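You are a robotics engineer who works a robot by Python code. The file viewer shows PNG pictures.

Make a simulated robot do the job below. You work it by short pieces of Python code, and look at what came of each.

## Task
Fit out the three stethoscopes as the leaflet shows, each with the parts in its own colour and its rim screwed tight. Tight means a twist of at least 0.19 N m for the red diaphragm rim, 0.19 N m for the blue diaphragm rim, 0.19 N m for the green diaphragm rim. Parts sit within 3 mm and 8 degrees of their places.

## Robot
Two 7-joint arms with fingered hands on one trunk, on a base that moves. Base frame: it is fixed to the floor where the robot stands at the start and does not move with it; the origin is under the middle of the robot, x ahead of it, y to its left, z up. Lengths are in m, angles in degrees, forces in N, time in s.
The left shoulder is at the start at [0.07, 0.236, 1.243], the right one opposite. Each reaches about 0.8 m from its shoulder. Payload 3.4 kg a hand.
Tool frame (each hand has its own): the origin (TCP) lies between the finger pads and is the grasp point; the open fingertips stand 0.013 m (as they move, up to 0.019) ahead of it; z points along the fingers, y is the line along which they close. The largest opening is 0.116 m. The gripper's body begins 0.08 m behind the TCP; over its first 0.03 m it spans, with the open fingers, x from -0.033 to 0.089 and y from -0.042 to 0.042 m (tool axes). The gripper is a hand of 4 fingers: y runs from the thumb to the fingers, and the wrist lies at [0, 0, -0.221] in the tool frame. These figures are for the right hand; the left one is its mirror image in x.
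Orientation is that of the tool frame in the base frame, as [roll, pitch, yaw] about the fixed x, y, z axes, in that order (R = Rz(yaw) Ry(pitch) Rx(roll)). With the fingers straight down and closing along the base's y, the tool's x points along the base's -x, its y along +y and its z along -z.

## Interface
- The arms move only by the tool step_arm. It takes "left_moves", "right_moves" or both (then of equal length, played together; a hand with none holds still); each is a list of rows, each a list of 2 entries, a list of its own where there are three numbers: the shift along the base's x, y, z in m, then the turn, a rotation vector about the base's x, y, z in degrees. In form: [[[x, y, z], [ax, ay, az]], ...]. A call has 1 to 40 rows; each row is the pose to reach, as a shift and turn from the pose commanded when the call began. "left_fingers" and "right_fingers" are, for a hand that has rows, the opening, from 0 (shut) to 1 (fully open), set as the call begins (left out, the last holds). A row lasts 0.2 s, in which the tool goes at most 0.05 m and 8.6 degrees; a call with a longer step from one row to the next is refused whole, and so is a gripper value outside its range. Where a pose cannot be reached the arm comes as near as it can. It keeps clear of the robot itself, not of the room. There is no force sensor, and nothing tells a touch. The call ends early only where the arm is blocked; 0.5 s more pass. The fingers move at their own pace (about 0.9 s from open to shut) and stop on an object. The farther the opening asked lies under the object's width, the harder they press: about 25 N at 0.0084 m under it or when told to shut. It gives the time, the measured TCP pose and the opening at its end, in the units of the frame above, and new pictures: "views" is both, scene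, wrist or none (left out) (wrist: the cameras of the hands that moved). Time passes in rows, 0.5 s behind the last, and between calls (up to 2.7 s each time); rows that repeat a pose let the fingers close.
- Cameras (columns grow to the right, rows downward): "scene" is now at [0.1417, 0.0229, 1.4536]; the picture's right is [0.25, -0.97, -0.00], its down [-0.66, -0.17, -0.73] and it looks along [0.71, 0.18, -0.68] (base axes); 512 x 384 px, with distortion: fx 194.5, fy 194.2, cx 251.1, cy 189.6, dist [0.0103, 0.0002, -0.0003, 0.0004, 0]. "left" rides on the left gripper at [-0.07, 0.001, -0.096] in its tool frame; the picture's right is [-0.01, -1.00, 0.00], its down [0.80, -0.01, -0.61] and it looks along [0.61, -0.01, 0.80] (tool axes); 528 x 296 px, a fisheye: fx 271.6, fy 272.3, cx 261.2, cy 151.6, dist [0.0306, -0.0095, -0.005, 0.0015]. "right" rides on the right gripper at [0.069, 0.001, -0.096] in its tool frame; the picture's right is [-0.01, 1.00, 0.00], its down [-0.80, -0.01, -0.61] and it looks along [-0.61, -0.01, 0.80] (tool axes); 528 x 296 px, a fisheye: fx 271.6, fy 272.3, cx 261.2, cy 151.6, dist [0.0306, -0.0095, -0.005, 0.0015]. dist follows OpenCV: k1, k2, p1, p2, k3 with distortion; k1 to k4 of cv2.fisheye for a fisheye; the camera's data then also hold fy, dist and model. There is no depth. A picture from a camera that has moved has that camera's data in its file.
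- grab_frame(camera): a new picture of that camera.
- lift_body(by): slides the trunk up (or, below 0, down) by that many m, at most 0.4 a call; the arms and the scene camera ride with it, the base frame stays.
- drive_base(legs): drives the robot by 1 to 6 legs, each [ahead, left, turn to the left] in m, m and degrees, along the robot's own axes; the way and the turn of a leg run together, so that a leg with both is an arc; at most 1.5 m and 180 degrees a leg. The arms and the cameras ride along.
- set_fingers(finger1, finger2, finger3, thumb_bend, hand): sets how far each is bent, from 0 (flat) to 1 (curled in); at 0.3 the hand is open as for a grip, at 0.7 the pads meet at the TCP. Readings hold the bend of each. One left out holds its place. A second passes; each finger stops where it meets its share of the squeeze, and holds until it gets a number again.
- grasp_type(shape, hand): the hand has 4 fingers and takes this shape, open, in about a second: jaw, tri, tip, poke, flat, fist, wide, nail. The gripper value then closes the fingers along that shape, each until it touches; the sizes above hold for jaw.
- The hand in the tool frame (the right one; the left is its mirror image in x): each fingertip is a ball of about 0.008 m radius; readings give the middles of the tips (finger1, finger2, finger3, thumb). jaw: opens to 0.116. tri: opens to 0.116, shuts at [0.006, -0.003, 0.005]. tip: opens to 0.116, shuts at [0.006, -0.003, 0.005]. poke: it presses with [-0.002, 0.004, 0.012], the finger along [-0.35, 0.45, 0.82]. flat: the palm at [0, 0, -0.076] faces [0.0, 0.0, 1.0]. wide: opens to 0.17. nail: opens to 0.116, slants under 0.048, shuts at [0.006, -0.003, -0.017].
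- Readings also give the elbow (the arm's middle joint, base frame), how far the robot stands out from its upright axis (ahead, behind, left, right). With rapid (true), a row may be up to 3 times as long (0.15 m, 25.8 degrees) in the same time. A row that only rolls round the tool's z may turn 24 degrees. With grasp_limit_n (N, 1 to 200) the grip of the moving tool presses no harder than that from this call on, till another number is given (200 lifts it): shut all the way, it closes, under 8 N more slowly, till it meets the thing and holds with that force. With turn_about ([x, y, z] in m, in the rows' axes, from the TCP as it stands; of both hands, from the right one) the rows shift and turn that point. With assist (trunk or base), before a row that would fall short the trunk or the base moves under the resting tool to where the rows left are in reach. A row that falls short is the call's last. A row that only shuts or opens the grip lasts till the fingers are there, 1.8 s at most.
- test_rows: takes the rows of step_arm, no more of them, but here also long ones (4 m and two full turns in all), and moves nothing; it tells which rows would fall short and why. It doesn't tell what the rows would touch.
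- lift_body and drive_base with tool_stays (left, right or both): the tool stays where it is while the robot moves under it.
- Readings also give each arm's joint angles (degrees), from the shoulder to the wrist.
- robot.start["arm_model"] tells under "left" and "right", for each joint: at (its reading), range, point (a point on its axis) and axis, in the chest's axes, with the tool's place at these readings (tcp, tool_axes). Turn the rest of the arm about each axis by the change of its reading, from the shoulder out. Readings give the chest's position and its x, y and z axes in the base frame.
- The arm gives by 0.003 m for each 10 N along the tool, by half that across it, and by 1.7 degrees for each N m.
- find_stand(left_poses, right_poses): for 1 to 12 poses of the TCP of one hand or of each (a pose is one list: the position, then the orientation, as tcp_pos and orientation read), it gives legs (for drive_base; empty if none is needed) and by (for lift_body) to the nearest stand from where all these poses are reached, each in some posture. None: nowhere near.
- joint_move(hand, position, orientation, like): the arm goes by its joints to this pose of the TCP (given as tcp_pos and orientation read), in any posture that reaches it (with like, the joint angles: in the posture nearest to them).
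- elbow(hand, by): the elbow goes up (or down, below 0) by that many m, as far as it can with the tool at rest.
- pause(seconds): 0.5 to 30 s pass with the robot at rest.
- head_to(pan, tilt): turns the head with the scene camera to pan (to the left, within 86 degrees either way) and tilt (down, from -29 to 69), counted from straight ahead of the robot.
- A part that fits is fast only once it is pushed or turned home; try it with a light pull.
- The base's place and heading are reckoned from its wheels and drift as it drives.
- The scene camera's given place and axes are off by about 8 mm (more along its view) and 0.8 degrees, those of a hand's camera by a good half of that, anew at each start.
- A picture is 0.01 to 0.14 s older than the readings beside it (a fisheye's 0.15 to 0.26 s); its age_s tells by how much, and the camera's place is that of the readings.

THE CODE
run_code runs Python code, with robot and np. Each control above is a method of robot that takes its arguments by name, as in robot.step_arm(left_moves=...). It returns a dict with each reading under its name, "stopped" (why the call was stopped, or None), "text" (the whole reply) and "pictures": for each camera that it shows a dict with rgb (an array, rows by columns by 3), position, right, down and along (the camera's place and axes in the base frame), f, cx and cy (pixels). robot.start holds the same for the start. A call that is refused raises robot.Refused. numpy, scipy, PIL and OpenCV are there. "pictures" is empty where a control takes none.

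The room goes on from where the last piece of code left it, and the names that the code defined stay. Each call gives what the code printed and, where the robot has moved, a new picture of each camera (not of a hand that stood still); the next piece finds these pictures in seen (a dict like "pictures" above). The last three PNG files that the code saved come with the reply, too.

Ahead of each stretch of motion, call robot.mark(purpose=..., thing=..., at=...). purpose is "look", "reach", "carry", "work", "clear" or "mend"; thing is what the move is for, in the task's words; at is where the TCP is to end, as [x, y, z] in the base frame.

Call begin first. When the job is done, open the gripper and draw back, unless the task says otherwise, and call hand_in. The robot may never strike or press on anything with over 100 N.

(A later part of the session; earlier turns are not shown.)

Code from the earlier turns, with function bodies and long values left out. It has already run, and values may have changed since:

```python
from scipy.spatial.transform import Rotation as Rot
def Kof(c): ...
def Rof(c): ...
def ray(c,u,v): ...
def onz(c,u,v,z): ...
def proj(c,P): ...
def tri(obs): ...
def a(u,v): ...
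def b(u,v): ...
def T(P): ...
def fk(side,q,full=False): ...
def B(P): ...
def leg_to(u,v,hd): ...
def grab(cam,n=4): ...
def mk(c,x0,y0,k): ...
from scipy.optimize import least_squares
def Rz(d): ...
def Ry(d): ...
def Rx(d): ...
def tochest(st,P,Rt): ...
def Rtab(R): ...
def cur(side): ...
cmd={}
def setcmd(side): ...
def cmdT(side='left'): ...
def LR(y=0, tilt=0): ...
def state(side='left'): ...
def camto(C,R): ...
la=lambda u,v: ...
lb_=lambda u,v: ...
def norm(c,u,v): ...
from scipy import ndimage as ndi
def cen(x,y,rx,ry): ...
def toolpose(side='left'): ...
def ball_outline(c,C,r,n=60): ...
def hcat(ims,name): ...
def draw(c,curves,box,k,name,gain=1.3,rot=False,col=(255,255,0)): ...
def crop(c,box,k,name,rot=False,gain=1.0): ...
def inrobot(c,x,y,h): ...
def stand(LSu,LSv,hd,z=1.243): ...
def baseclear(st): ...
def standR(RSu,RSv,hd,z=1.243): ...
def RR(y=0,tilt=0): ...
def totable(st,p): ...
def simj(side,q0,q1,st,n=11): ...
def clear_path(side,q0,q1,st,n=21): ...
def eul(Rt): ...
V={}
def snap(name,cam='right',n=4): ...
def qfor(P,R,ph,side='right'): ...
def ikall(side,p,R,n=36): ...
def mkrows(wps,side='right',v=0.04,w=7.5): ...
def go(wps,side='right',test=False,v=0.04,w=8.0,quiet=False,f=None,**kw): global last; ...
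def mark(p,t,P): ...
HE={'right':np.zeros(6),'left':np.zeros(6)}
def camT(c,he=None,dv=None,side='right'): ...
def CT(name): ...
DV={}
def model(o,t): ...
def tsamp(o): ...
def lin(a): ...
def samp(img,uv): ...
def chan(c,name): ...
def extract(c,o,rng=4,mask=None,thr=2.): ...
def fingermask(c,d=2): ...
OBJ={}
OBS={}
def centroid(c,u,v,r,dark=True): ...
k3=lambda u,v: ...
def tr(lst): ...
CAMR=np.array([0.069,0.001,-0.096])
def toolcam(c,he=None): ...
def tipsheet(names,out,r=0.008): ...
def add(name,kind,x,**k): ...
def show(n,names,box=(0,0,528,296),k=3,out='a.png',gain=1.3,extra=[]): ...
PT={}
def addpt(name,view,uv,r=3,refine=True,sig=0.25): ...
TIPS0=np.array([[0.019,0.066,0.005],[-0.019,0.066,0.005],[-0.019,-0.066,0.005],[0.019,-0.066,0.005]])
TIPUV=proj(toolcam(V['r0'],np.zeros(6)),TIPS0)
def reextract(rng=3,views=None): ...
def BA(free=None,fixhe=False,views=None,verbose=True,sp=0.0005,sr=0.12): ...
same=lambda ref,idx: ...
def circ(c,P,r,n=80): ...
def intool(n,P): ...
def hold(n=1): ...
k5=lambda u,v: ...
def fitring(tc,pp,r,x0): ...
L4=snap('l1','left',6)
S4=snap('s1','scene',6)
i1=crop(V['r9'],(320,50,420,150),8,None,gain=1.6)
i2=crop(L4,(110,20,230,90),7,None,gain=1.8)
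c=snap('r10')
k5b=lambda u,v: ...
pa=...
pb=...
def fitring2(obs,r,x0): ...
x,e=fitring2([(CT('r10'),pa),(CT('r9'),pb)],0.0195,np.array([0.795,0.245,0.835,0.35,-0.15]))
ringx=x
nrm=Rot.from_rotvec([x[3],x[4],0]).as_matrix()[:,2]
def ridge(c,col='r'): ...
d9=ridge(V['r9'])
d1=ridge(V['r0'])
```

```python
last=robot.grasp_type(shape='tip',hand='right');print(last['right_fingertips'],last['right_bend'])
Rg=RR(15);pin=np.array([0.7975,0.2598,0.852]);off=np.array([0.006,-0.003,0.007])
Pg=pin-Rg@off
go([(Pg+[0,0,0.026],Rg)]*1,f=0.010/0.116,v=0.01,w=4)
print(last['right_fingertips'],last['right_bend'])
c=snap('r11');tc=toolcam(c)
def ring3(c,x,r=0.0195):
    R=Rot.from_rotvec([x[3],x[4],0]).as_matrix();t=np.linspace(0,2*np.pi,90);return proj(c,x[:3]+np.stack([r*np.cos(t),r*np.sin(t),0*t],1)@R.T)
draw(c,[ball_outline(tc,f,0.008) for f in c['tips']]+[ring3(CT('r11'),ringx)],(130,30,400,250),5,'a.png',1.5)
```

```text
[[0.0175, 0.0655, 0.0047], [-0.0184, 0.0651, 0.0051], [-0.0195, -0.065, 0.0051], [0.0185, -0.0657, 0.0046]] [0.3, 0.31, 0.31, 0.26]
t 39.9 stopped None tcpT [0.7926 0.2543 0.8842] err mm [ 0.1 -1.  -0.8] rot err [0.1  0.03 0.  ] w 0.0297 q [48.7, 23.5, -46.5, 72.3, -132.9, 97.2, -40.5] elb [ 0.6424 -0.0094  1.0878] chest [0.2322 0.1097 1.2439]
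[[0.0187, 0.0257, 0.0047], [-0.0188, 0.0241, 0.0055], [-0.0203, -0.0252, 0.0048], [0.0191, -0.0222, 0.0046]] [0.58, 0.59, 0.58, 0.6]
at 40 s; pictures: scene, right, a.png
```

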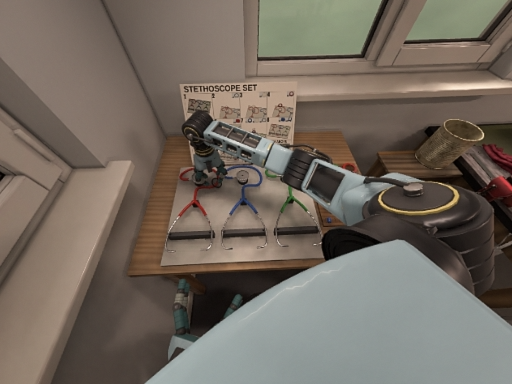

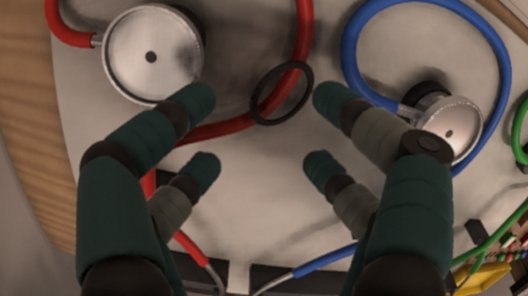

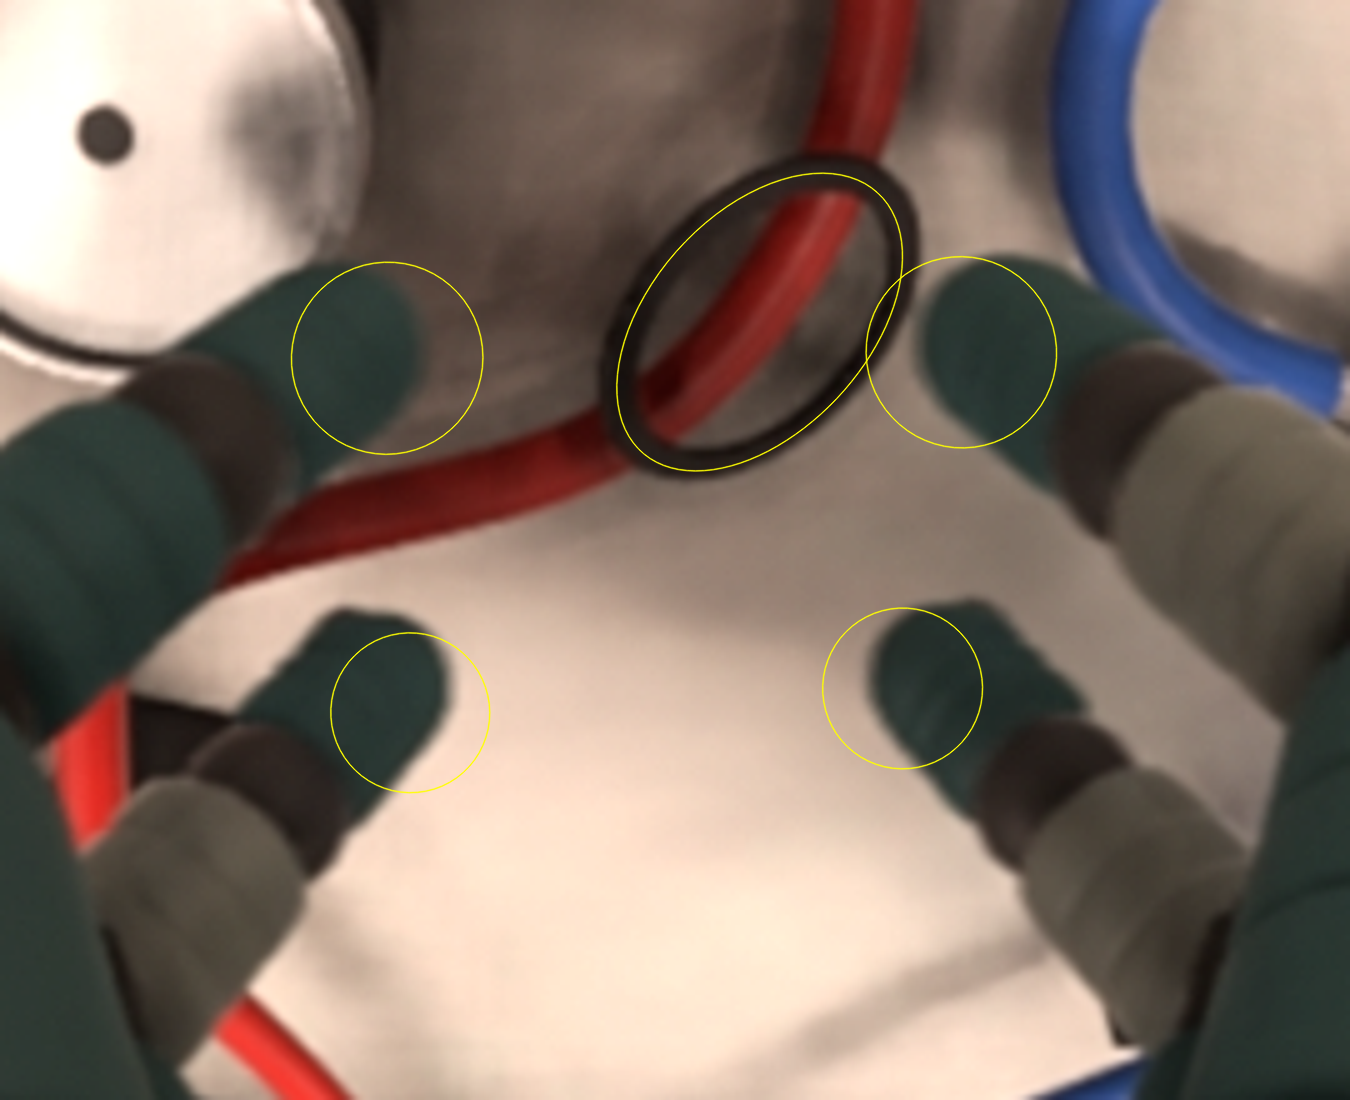

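```python
def tipsnow():
    t=robot.test_rows(right_moves=[[[0,0,0],[0,0,0]]]);P=np.array(t['right fingertips at the last pose, as now bent (base frame)'])
    return np.array([T(p) for p in P])
tn=tipsnow();print(tn);p,R=cmdT('right');print((tn-p)@R)
addpt('chR','r11',(150.8,56.5),7);addpt('chB','r11',(449,133),4);BA(sr=0.2,verbose=False);print(DV['r11'],OBJ['chR']['x'])
L4=snap('l2','left',6);S4=snap('s2','scene',6)
i2=crop(L4,(120,0,240,70),10,'a.png',gain=1.5)
crop(S4,(170,140,250,210),12,'b.png',gain=1.4)
```

```text
[[0.8157 0.2425 0.88  ]
 [0.7783 0.2336 0.88  ]
 [0.7686 0.2681 0.88  ]
 [0.8058 0.276  0.88  ]]
[[ 0.0191  0.0184  0.005 ]
 [-0.0194  0.0174  0.005 ]
 [-0.0198 -0.0185  0.005 ]
 [ 0.0182 -0.0165  0.005 ]]
[-0.0002  0.     -0.      0.      0.0012 -0.0019] [0.8149 0.3126 0.8648]
at 40 s; pictures: scene, right, a.png, b.png
```

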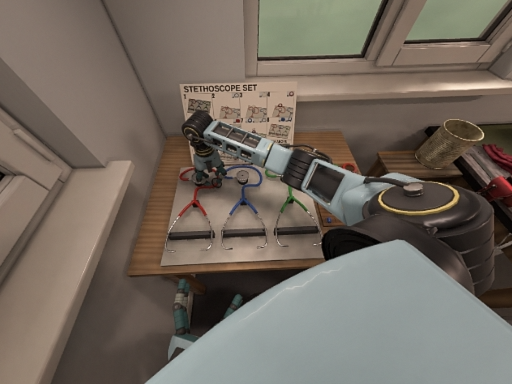

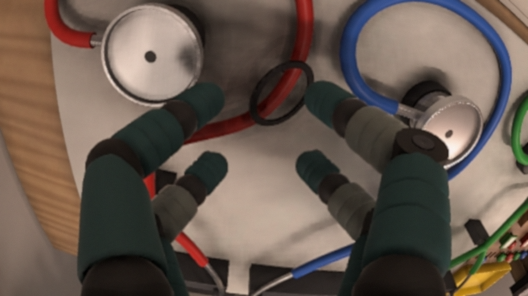

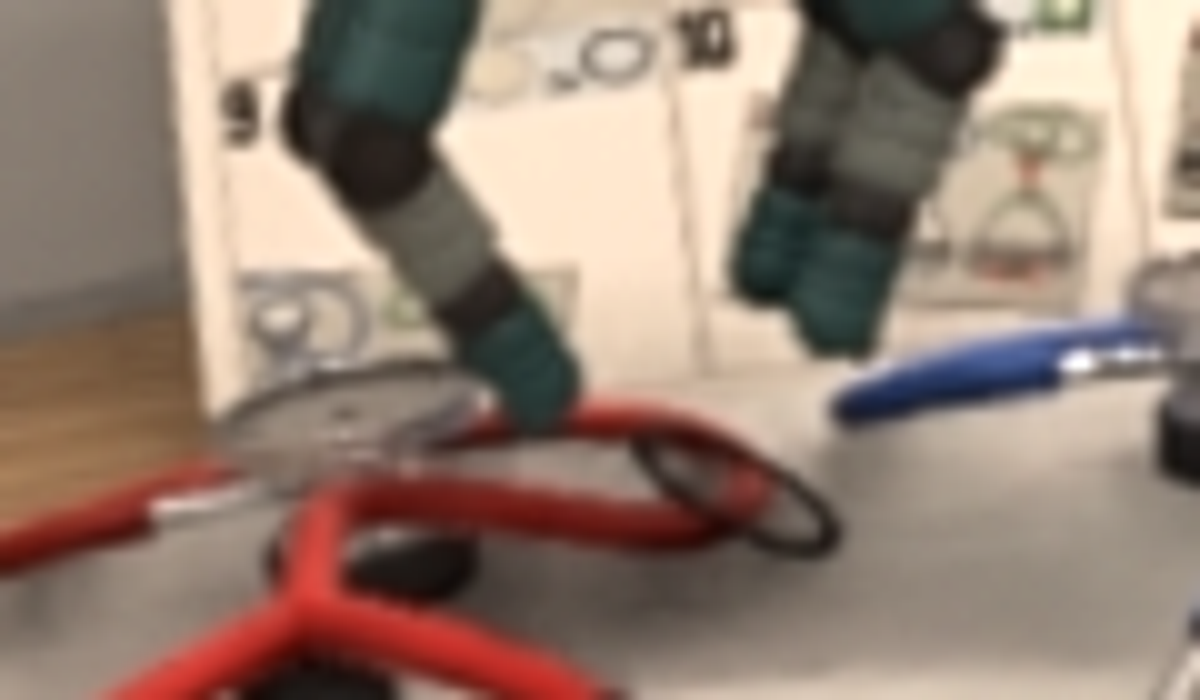

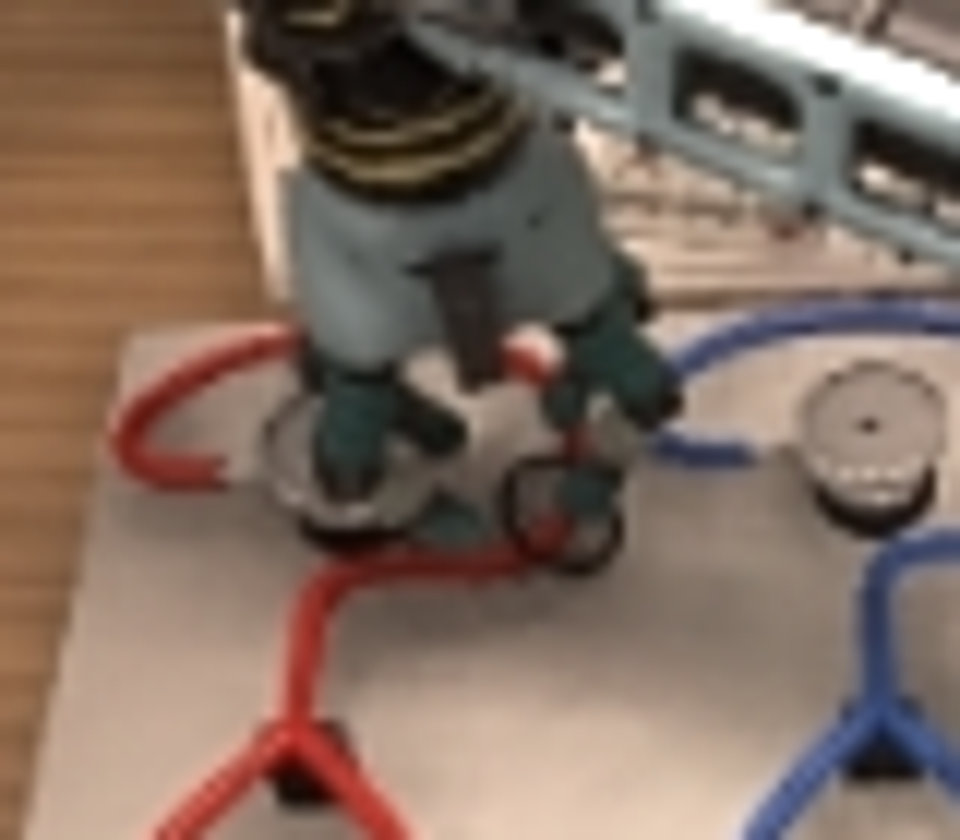

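```python
for i in range(8):
    r=robot.grab_frame(camera='right');c=r['pictures']['right'];a=c['rgb'].astype(int)
    row=a[175];m=(row[:,1]>row[:,0]+4);idx=np.where(m)[0]
    tn=(tipsnow()-p)@R
    print(i,c['age_s'],idx[idx<262].max(),idx[idx>262].min(),tn[:,1],c['position'],[k for k in r.keys()])
```

```text
0 0.181 223 301 [ 0.0184  0.0174 -0.0185 -0.0165] [0.7644 0.4793 0.9803] ['stopped', 'text', 'taken', 'pictures']
1 0.181 223 301 [ 0.0184  0.0174 -0.0185 -0.0165] [0.7644 0.4793 0.9803] ['stopped', 'text', 'taken', 'pictures']
2 0.181 223 301 [ 0.0184  0.0174 -0.0185 -0.0165] [0.7644 0.4793 0.9803] ['stopped', 'text', 'taken', 'pictures']
3 0.181 223 301 [ 0.0184  0.0174 -0.0185 -0.0165] [0.7644 0.4793 0.9803] ['stopped', 'text', 'taken', 'pictures']
4 0.181 223 301 [ 0.0184  0.0174 -0.0185 -0.0165] [0.7644 0.4793 0.9803] ['stopped', 'text', 'taken', 'pictures']
5 0.181 223 301 [ 0.0184  0.0174 -0.0185 -0.0165] [0.7644 0.4793 0.9803] ['stopped', 'text', 'taken', 'pictures']
6 0.181 223 301 [ 0.0184  0.0174 -0.0185 -0.0165] [0.7644 0.4793 0.9803] ['stopped', 'text', 'taken', 'pictures']
7 0.181 223 301 [ 0.0184  0.0174 -0.0185 -0.0165] [0.7644 0.4793 0.9803] ['stopped', 'text', 'taken', 'pictures']
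at 40 s; pictures: scene
```

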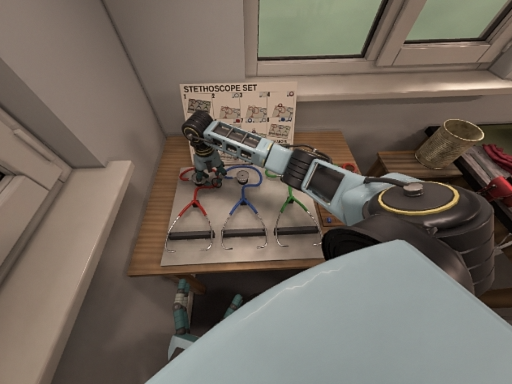

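```python
STEP={}
def setstep(name,P0,y0,P1,y1,n):
    P0=np.array(P0);P1=np.array(P1);Pa=P1-(P1-P0)/n;ya=y1-(y1-y0)/n
    STEP[name]=np.r_[(P1+RR(y1)@CAMR)-(Pa+RR(ya)@CAMR),0,0,np.radians(y1-ya)]
setstep('r1',(0.636,0.171,1.138),-147,(0.70,-0.15,1.0),-100,9);setstep('r2',(0.70,-0.15,1.0),-100,(0.735,-0.175,0.935),-35,9)
setstep('r3',(0.735,-0.175,0.935),-35,(0.7366,-0.1597,0.882),0,5);setstep('r4',(0.7366,-0.1597,0.882),0,(0.7365,-0.1595,0.846),0,3)
setstep('r9',(0.805,0.28,0.915),0,(0.8116,0.311,0.905),0,2);setstep('r10',(0.8116,0.311,0.905),0,(0.79,0.243,0.895),0,3);setstep('r11',(0.79,0.243,0.895),0,cmdT('right')[0],15,4)
def BA(free=None,fixhe=False,views=None,verbose=True,sp=0.0005,sr=0.12,nv=8):
    obs={k:v for k,v in OBS.items() if (views is None or k[0] in views)};pts={k:v for k,v in PT.items() if (views is None or k[0] in views)}
    vs=sorted({k[0] for k in obs}|{k[0] for k in pts},key=lambda n:list(V).index(n));names=sorted({k[1] for k in obs}|{k[1] for k in pts});names=[n for n in names if free is None or n in free]
    x0=np.concatenate([HE['right'],HE['left']]+[DV.get(v_,np.zeros(6)) for v_ in vs]+[OBJ[n]['x'] for n in names]);he0=x0[:12].copy()
    Wv={}
    for v_ in vs:
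        st=STEP.get(v_,np.zeros(6));C=np.diag([sp**2]*3+[np.radians(sr)**2]*3)+0.06**2*np.outer(st,st);Wv[v_]=(np.linalg.cholesky(np.linalg.inv(C)).T,-0.08*st)
    def unpack(x):
        i=12;dv={}
        for v_ in vs: dv[v_]=x[i:i+6];i+=6
        ob=dict(OBJ)
        for n in names: L=len(OBJ[n]['x']);ob[n]=dict(OBJ[n],x=x[i:i+L]);i+=L
        return dv,ob
    def res(x,det=False):
        dv,ob=unpack(x);cams={v_:camT(V[v_],x[6:12] if v_[0]=='l' else x[:6],dv[v_]) for v_ in vs};r=[];D={}
        for (v_,n),e in obs.items():
            d=((proj(cams[v_],model(ob[n],e[:,0]))-e[:,1:3])*e[:,3:5]).sum(1);D[(v_,n)]=d;d=np.sign(d)*np.sqrt(2*0.16*(np.sqrt(1+d*d/0.16)-1));r.append(d/0.6)
        for (v_,n),(uv,sg) in pts.items():
            d=proj(cams[v_],model(ob[n],None))[0]-uv;D[(v_,n)]=d;r.append(d/sg)
        if det: return D
        for v_ in vs: r.append(Wv[v_][0]@(dv[v_]-Wv[v_][1]))
        if fixhe: r.append((x[:6]-he0[:6])/1e-6)
        else: r+=[x[:3]/0.004,x[3:6]/np.radians(0.5),((proj(toolcam(V['r0'],x[:6]),TIPS0)-TIPUV)/2.0).ravel()]
        r+=[x[6:9]/0.005,x[9:12]/np.radians(0.5)]
        for n in names:
            r.append((ob[n]['x']-OBJ[n]['x'])/np.where(np.arange(len(OBJ[n]['x']))==3,1 if OBJ[n]['kind']=='rect' else 0.05,0.05))
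            if 'prior' in OBJ[n]: r.append(np.atleast_1d(OBJ[n]['prior'](ob[n]['x'],ob)))
        return np.concatenate(r)
    so=least_squares(res,x0,x_scale=0.001,max_nfev=10);x=so.x
    dv,ob=unpack(x);HE['right']=x[:6].copy();HE['left']=x[6:12].copy();DV.update({k:v.copy() for k,v in dv.items()})
    for n in names: OBJ[n]['x']=ob[n]['x'].copy()
    if verbose:
        sd=np.sqrt(np.diag(np.linalg.pinv(so.jac.T@so.jac)));_,sdo=unpack(sd)
        print('HE mm/deg',np.round(x[:3]*1e3,2),np.round(np.degrees(x[3:6]),2),'sd',np.round(sd[:3]*1e3,2),np.round(np.degrees(sd[3:6]),2),'left',np.round(x[6:9]*1e3,1),np.round(np.degrees(x[9:12]),2),'cost',round(so.cost,1))
        for v_ in vs[-nv:]: print(' ',v_,np.round(dv[v_][:3]*1e3,2),np.round(np.degrees(dv[v_][3:]),2))
        D=res(x,True)
        for n in names: print(' ',n,np.round(OBJ[n]['x'],4),'sd',np.round(sdo[n]['x'][:3]*1e3,1),{k[0]:round(float(np.sqrt((d*d).mean())),2) for k,d in D.items() if k[1]==n})
del OBJ['chR']['prior']
BA(verbose=False);reextract(2);BA()
k5c=lambda u,v:(130+(u+.5)/5-.5,30+(v+.5)/5-.5)
pc=np.array([k5c(*p) for p in [(825,171),(880,190),(901,250),(880,335),(830,400),(760,445),(690,461),(640,437),(619,380),(635,310),(690,235),(760,188)]])
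x,e=fitring2([(CT('r10'),pa),(CT('r9'),pb),(CT('r11'),pc)],OBJ['gasL']['x'][3],ringx);print(x[:3],np.degrees(x[3:]),e);ringx=x
print('plate corner',tr([('r1',k3(1304,178)),('r2',k3(977,700))]))
```

```text
HE mm/deg [-0.74 -0.12 -0.16] [-0.04  0.13  0.43] sd [0.52 0.55 0.75] [0.13 0.1  0.09] left [ 0.  0. -0.] [ 0. -0.  0.] cost 40.4
  r0 [ 0.32 -0.   -0.1 ] [-0.05 -0.08  0.03]
  r1 [-0.33 -0.24  0.22] [-0.01  0.05 -0.05]
  r2 [-1.47 -0.33  0.44] [-0.14  0.02 -1.01]
  r3 [ 0.24  0.43 -0.25] [ 0.13 -0.03 -0.07]
  r4 [ 0.25 -0.44  1.75] [-0.04  0.02  0.03]
  r9 [0.03 0.33 0.03] [ 0.02 -0.   -0.07]
  r10 [-0.28 -0.48  0.41] [-0.05  0.05  0.04]
  r11 [-0.12 -0.4   0.2 ] [ 0.02  0.02 -0.21]
  chB [0.8147 0.1446 0.865 ] sd [0.5 0.5 0.9] {'r0': 0.16, 'r1': 0.08, 'r2': 0.15, 'r9': 0.04, 'r10': 0.05, 'r11': 0.01}
  chG [ 0.8143 -0.0236  0.8654] sd [0.5 0.5 0.9] {'r0': 0.07, 'r1': 0.03, 'r2': 0.06}
  chR [0.8151 0.3124 0.8652] sd [0.6 0.6 1.1] {'r0': 0.18, 'r9': 0.05, 'r10': 0.03, 'r11': 0.02}
  diaL [ 0.7965 -0.1594  0.8398  0.0221] sd [0.5 0.5 0.9] {'r0': 0.16, 'r1': 0.1, 'r2': 0.15, 'r3': 0.15}
  diaM [ 0.7965 -0.2255  0.8398  0.0222] sd [0.5 0.6 0.9] {'r0': 0.18, 'r1': 0.07, 'r3': 0.1}
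  diaR [ 0.7965 -0.2918  0.8398  0.0222] sd [0.6 0.8 0.9] {'r3': 0.15}
  gasL [ 0.7358 -0.1594  0.8398  0.0195] sd [0.4 0.5 0.9] {'r1': 0.16, 'r2': 0.2, 'r3': 0.17, 'r4': 0.38}
  gasM [ 0.7363 -0.2254  0.8398  0.0195] sd [0.5 0.5 0.9] {'r2': 0.2}
  gasR [ 0.7363 -0.2916  0.8398  0.0195] sd [0.6 0.7 0.9] {'r2': 0.12, 'r3': 0.09}
  tagB [ 0.6845 -0.2856  0.8409  0.8789  0.0123  0.0067] sd [0.6 0.7 1. ] {'r2': 0.07}
  tagG [ 0.6797 -0.1594  0.8409 -0.0028  0.0123  0.0067] sd [0.5 0.5 1. ] {'r1': 0.67, 'r2': 0.12, 'r3': 0.16, 'r4': 0.09}
  tagR [ 0.6805 -0.2389  0.8409  0.0354  0.0123  0.0067] sd [0.6 0.6 1. ] {'r2': 0.08}
[0.8003 0.2442 0.8438] [34.0581 -4.3394] 0.3942062805176406
plate corner (array([ 0.505 , -0.1091,  0.8269]), [[0.0, -0.2], [-0.1, 0.1]])
at 40 s; pictures: none, as the robot has not moved
```

```python
def go(wps,side='right',test=False,v=0.04,w=8.0,quiet=False,f=None,ease=0,**kw):
    global last
    rows,end=mkrows(wps,side,v,w)
    if ease:
        a_=np.array(rows[-2]) if len(rows)>1 else np.zeros((2,3));b_=np.array(rows[-1])
        rows=rows[:-1]+[(a_+(b_-a_)*t).tolist() for t in ((0.9,1.0) if ease==1 else (0.75,0.96,1.0))]
    if test:
        print(len(rows),robot.test_rows(**{side+'_moves':rows})['text'].split('\n')[0]);return
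    if f is not None: kw[side+'_fingers']=float(f)
    last=robot.step_arm(**{side+'_moves':rows},**kw)
    cmd[side]=end
    if last['stopped']: print(last['text'])
    if not quiet: state(side)
Rr=Rot.from_rotvec([ringx[3],ringx[4],0]).as_matrix();band=ringx[:3]+Rr@[0.0195*np.cos(np.radians(98)),0.0195*np.sin(np.radians(98)),0];print(band)
pin=np.array([band[0],band[1],0.8515]);Pg=pin-Rg@np.array([0.019,0,0.0055]);print(Pg)
go([(Pg+[0,0,0.016],Rg)],f=0.010/0.116,v=0.008,ease=2,grasp_limit_n=10)
print(last['right_fingertips'],last['right_bend'])
c=snap('r12');tc=toolcam(c)
draw(c,[ball_outline(tc,f,0.008) for f in c['tips']]+[ring3(CT('r12'),ringx)],(130,30,400,250),5,'a.png',1.5)
```

```text
[0.7972 0.2602 0.8544]
[0.7788 0.2553 0.857 ]
t 41.7 stopped None tcpT [0.7781 0.256  0.8716] err mm [-0.7  0.7 -1.4] rot err [-0.08  0.29  0.  ] w 0.0101 q [46.7, 23.6, -47.3, 74.4, -133.4, 96.5, -38.7] elb [ 0.6358 -0.0146  1.0807] chest [0.2322 0.1098 1.2439]
[[0.0186, 0.0132, 0.0049], [-0.0187, 0.0126, 0.005], [-0.019, -0.0134, 0.0054], [0.0188, -0.0139, 0.0051]] [0.66, 0.67, 0.66, 0.66]
at 42 s; pictures: scene, right, a.png
```

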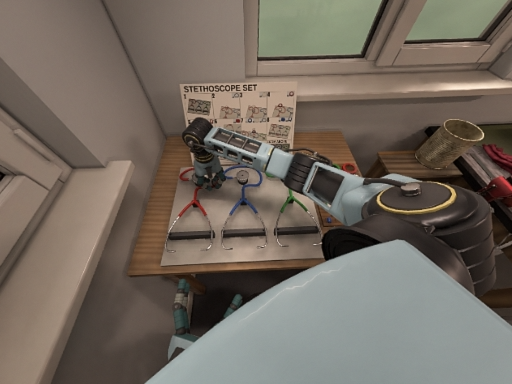

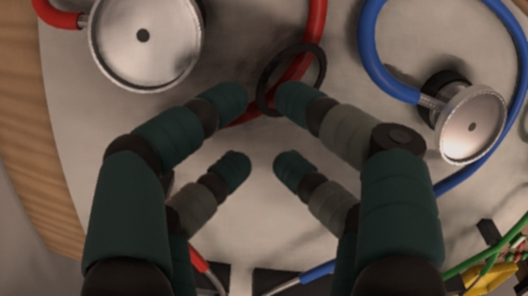

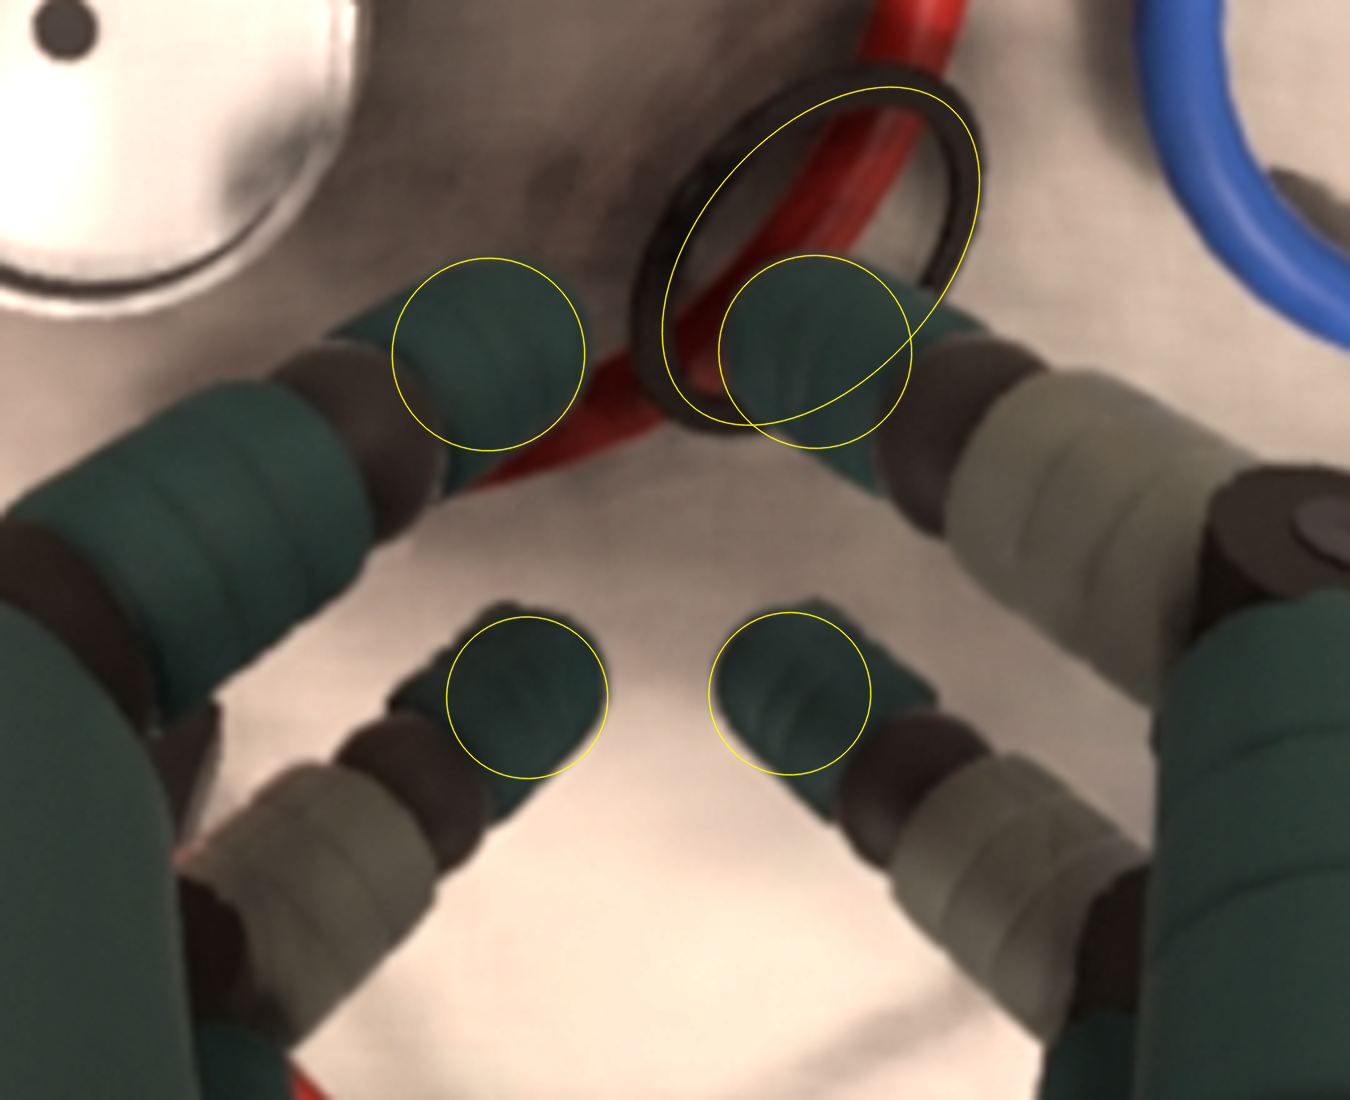

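```python
go([(Pg+[0,0,0.0007],Rg)],v=0.008,ease=1)
c=snap('r13');tc=toolcam(c);i1=draw(c,[ring3(CT('r13'),ringx)],(190,40,350,170),5,None,1.8)
go(hold(1),f=0.0,grasp_limit_n=5)
print(last['right_fingertips'],last['right_bend'])
c=snap('r14');i2=draw(c,[ring3(CT('r14'),ringx)],(190,40,350,170),5,None,1.8)
hcat([i1,i2],'a.png')
L4=snap('l3','left',4);crop(L4,(120,0,240,70),10,'b.png',gain=1.5)
```

```text
t 42.4 stopped None tcpT [0.7771 0.2554 0.8595] err mm [-1.7  0.1  1.8] rot err [-0.17  0.26  0.  ] w 0.0101 q [46.0, 23.2, -48.0, 72.8, -133.8, 94.5, -39.2] elb [ 0.6344 -0.0144  1.0773] chest [0.2321 0.1097 1.244 ]
t 43.4 stopped None tcpT [0.7788 0.2527 0.8597] err mm [-0.  -2.6  2. ] rot err [-0.17 -0.15 -0.2 ] w 0.0 q [46.0, 23.4, -48.1, 73.2, -134.1, 94.7, -38.9] elb [ 0.6339 -0.0177  1.078 ] chest [0.2312 0.1086 1.2441]
[[0.019, 0.0104, 0.0061], [-0.0194, 0.0063, 0.0045], [-0.0185, -0.0058, 0.0049], [0.0196, -0.0017, 0.0041]] [0.68, 0.71, 0.71, 0.7]
at 43 s; pictures: scene, right, a.png, b.png
```

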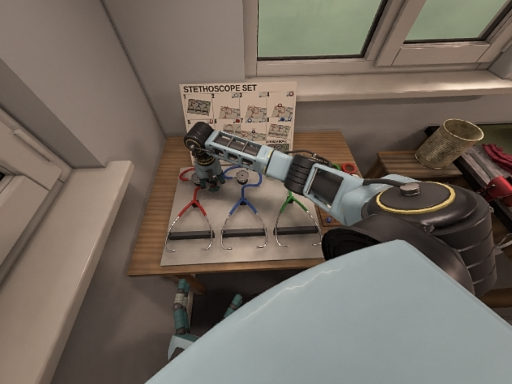

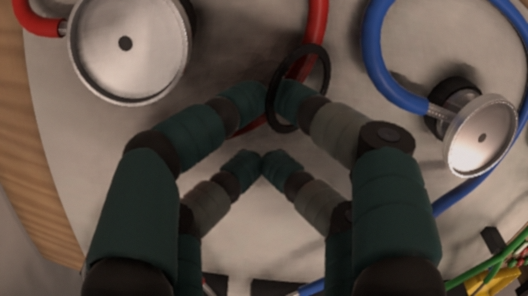

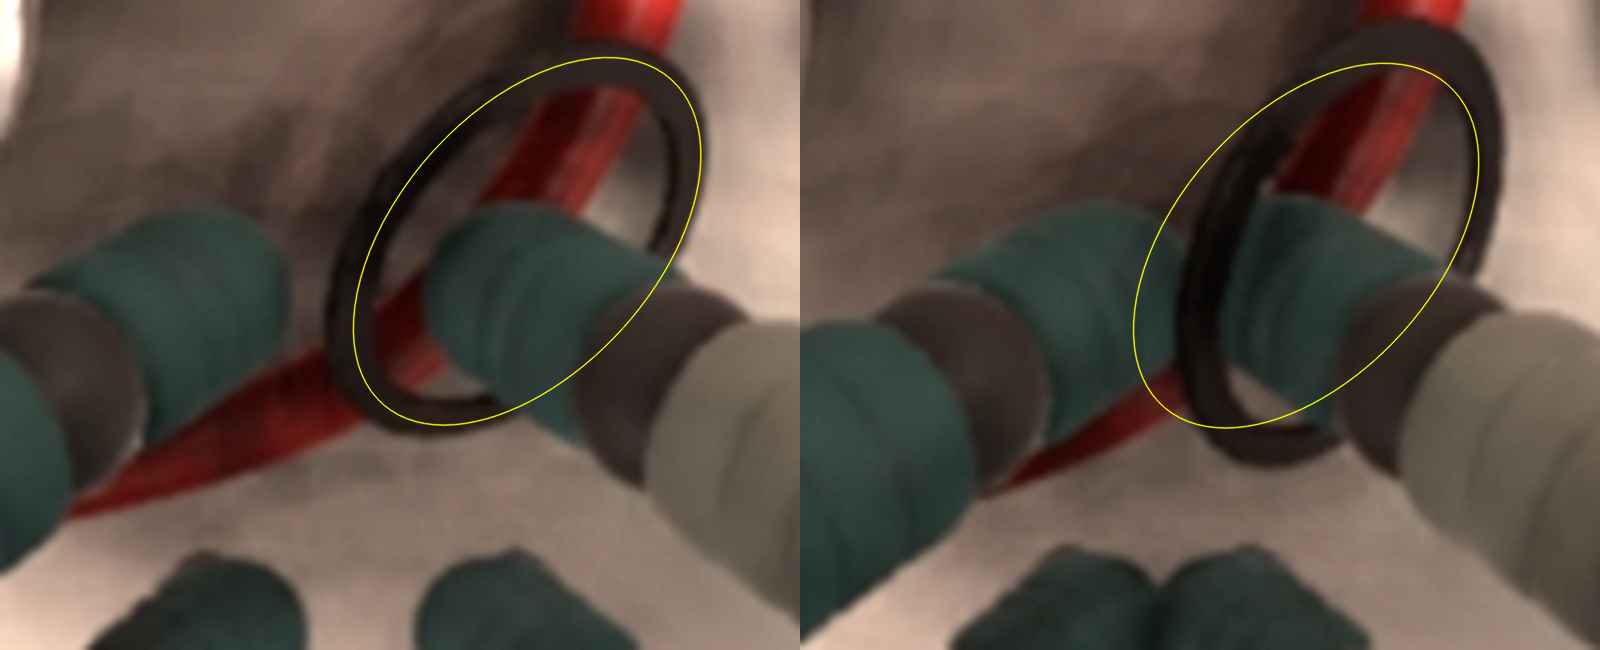

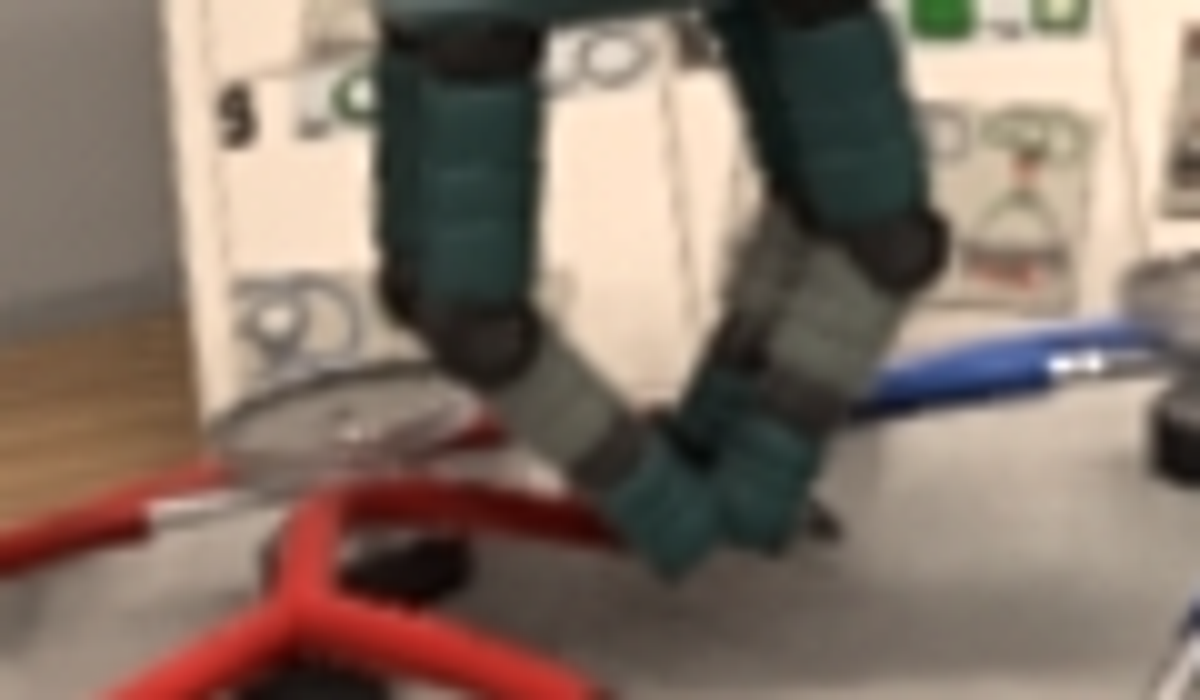

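```python
go([(Pg+[0,-0.002,0.024],Rg,0.008),(Pg+[0,0,0.062],Rg,0.014)],ease=2)
print(last['right_fingertips'],last['right_bend'])
c=snap('r15');crop(c,(150,20,380,200),6,'a.png',gain=1.6)
L4=snap('l4','left',4);crop(L4,(120,0,240,70),10,'b.png',gain=1.5)
```

```text
t 45.3 stopped None tcpT [0.7798 0.255  0.9199] err mm [ 1.  -0.3  0.9] rot err [-0.03  0.1   0.  ] w 0.0 q [49.3, 24.4, -44.9, 78.9, -131.8, 103.1, -37.2] elb [ 0.6491 -0.0134  1.0891] chest [0.2316 0.1092 1.2431]
[[0.0189, 0.0044, 0.0028], [-0.0194, 0.0063, 0.0045], [-0.0185, -0.0058, 0.0049], [0.019, -0.0026, 0.0022]] [0.72, 0.71, 0.71, 0.7]
at 45 s; pictures: scene, right, a.png, b.png
```

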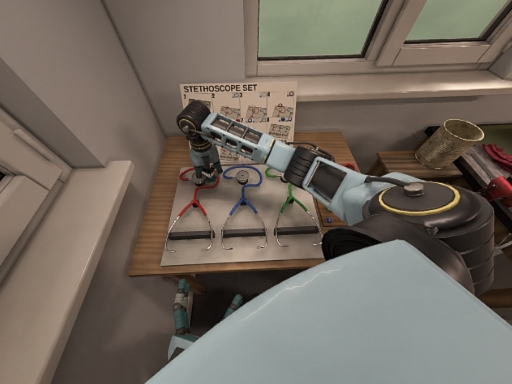

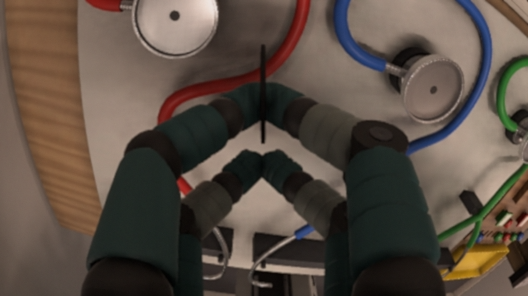

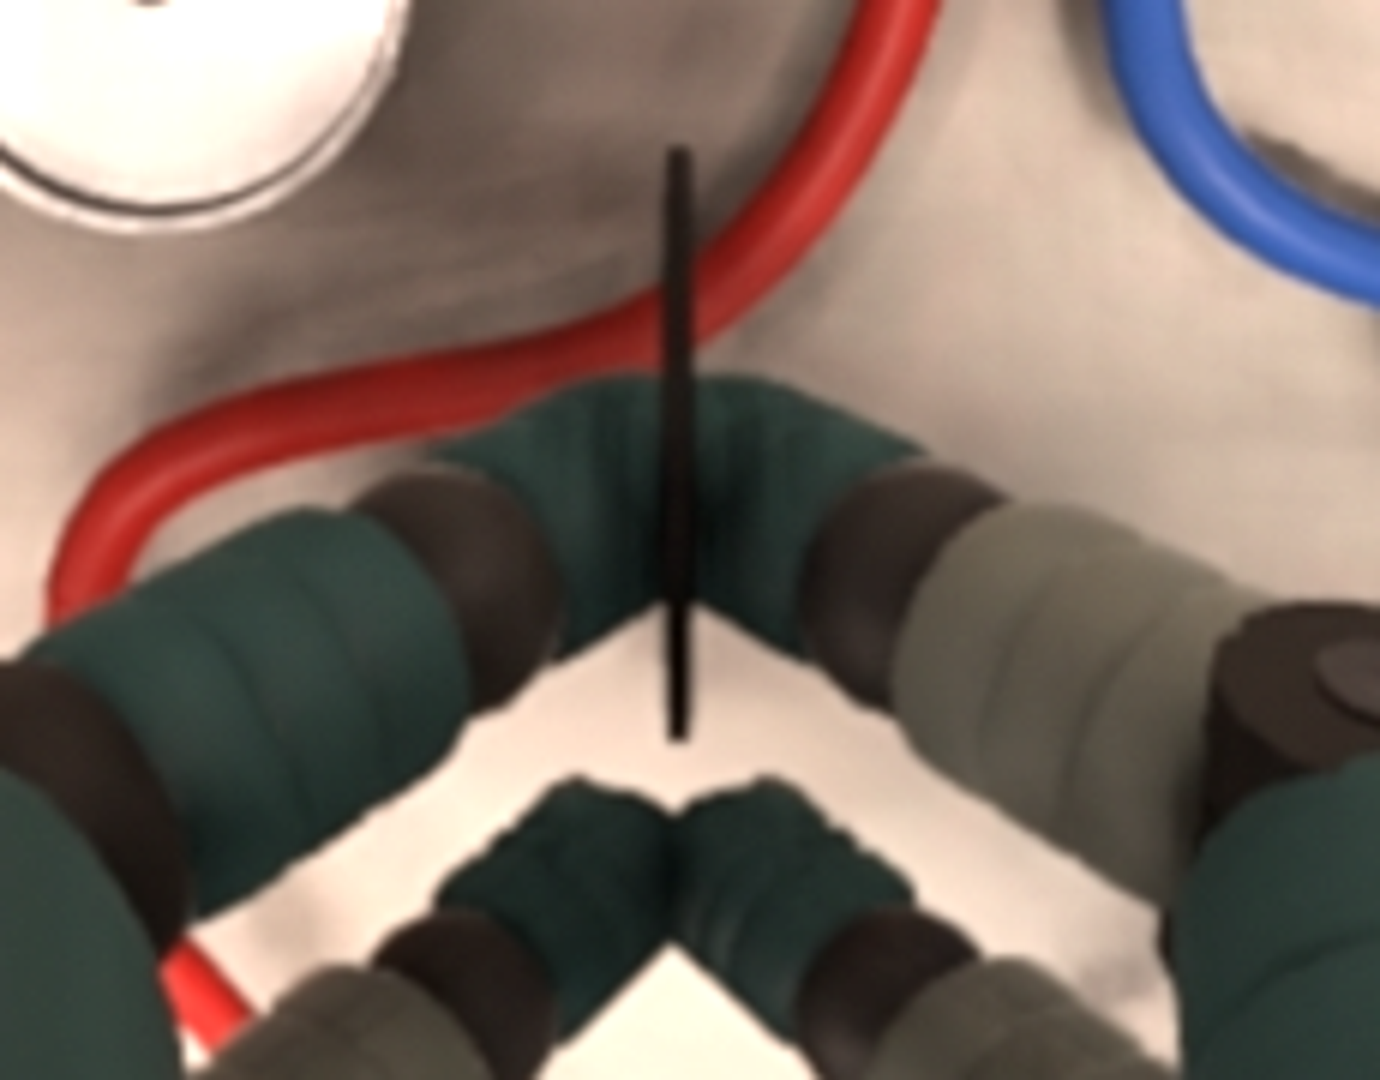

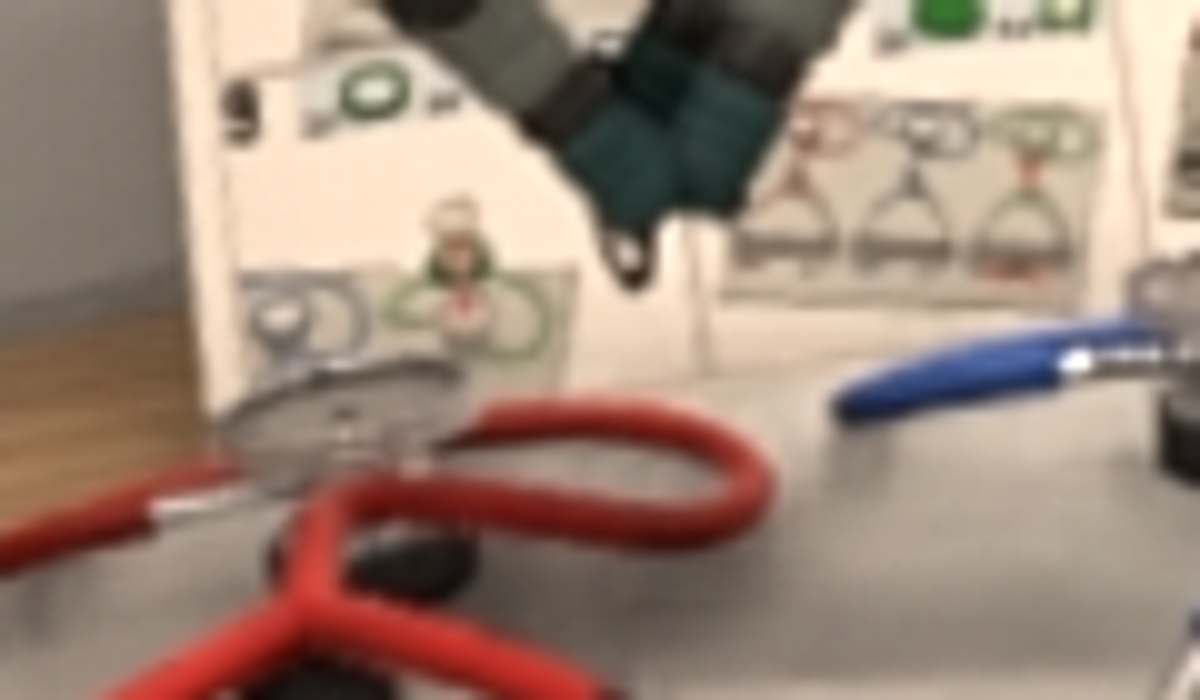

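```python
tc=toolcam(V['r15']);d1=ray(tc,150+679/6-.5,20+146/6-.5);d2=ray(tc,150+679/6-.5,20+743/6-.5)
half=np.arccos(d1@d2)/2;dm=(d1+d2)/np.linalg.norm(d1+d2);rc=tc['position']+dm*0.0215/np.sin(half);print('ring centre in tool',rc)
addpt('chR','r12',(143,35.5),7);addpt('chB','r12',(472,127),4);addpt('chR','r15',(174.5,16),6);addpt('chB','r15',(433,90),4);BA(verbose=False);print(OBJ['chR']['x'],DV['r12'],DV['r15'])
G=OBJ['chR']['x']
ims=[]
for n,box in (('r12',(80,0,210,105)),('r9',(200,45,330,150))):
    c=CT(n);ims.append(draw(V[n],[circ(c,G,0.0225)[55:80],circ(c,G+[0,0,0.003],0.0225)[:50],circ(c,G+[0,0,0.003],0.0245)[:50]],box,6,None,1.1))
hcat(ims,'a.png')
c=CT('r12');crop(V['r12'],(120,60,200,105),16,'b.png',gain=1.0)
```

```text
ring centre in tool [0.0184 0.0009 0.0115]
[0.8149 0.3129 0.8649] [-0.0001 -0.0003  0.0006 -0.0024  0.0005 -0.0018] [ 0.0004 -0.0003 -0.0012  0.0005 -0.0017 -0.0014]
at 45 s; pictures: a.png, b.png
```

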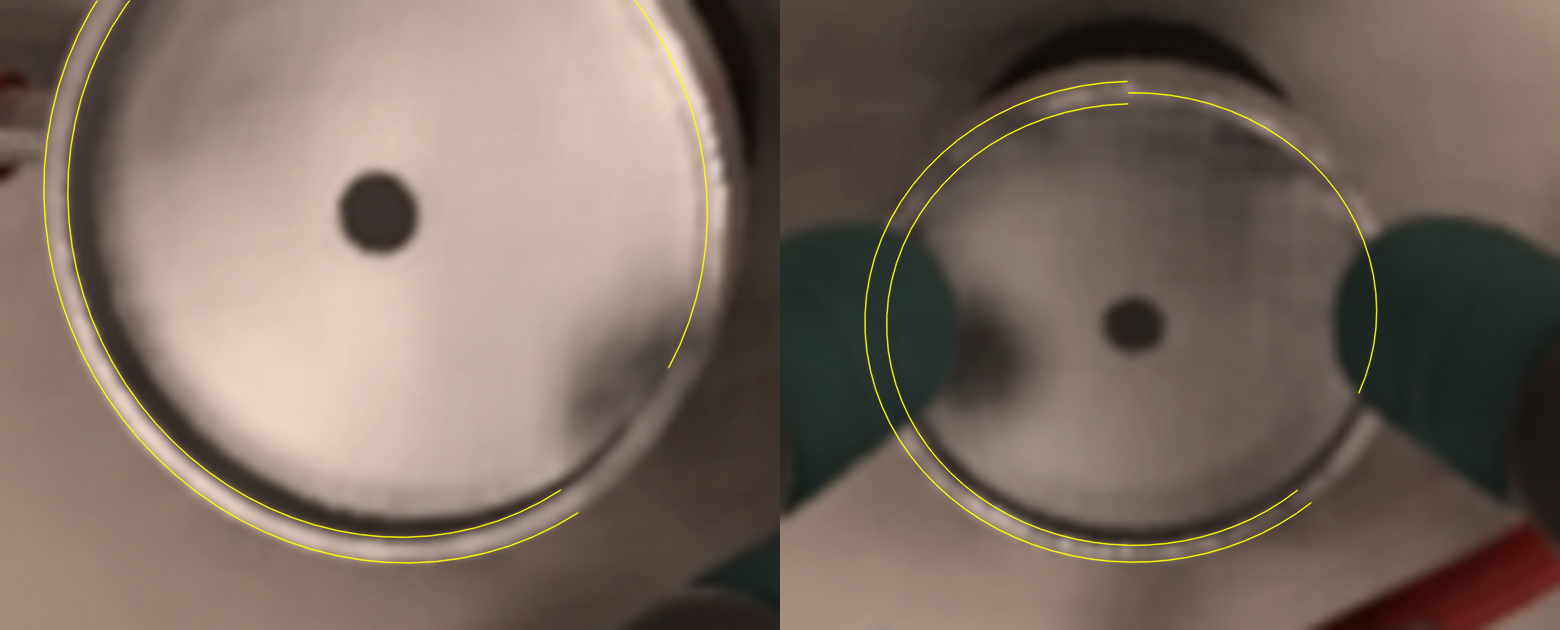

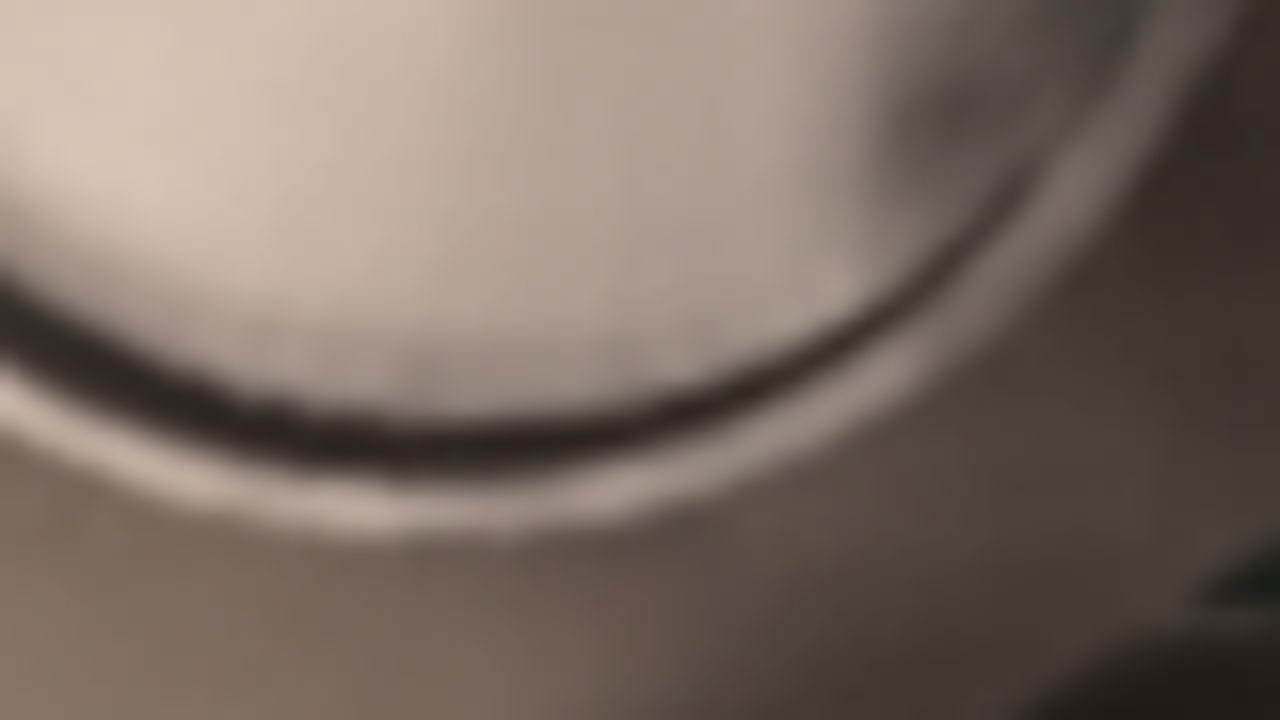

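```python
dd=Rz(15)@np.array([0,1.,0]);Vt=np.array([0.0184,0.0009,-0.008]);Q=G+dd*(-0.0210)+[0,0,0.0012]
def Varc(thd,L=0.040,extra=0): 
    t=np.radians(thd);return Q+dd*(L*np.sin(t)+extra)+[0,0,L*np.cos(t)]-Rg@Vt
P=Varc(0)+[0,0,0.006];print(P)
go([(P+[0,0,0.008]-dd*0.004,Rg,0.015),(P,Rg,0.006)],ease=2)
c=snap('r16');tc=toolcam(c)
crop(c,(150,0,400,180),6,'a.png',gain=1.2)
print('chest in tool',intool('r16',G))
```

```text
[0.8023 0.2888 0.9041]
t 47.0 stopped None tcpT [0.801  0.2883 0.9043] err mm [-1.3 -0.4  0.2] rot err [-0.03  0.1   0.  ] w 0.0 q [55.2, 17.0, -47.7, 62.3, -133.4, 97.3, -42.1] elb [0.6451 0.0274 1.1041] chest [0.2317 0.1095 1.2431]
chest in tool [ 0.0183 -0.0196  0.0387]
at 47 s; pictures: scene, right, a.png
```

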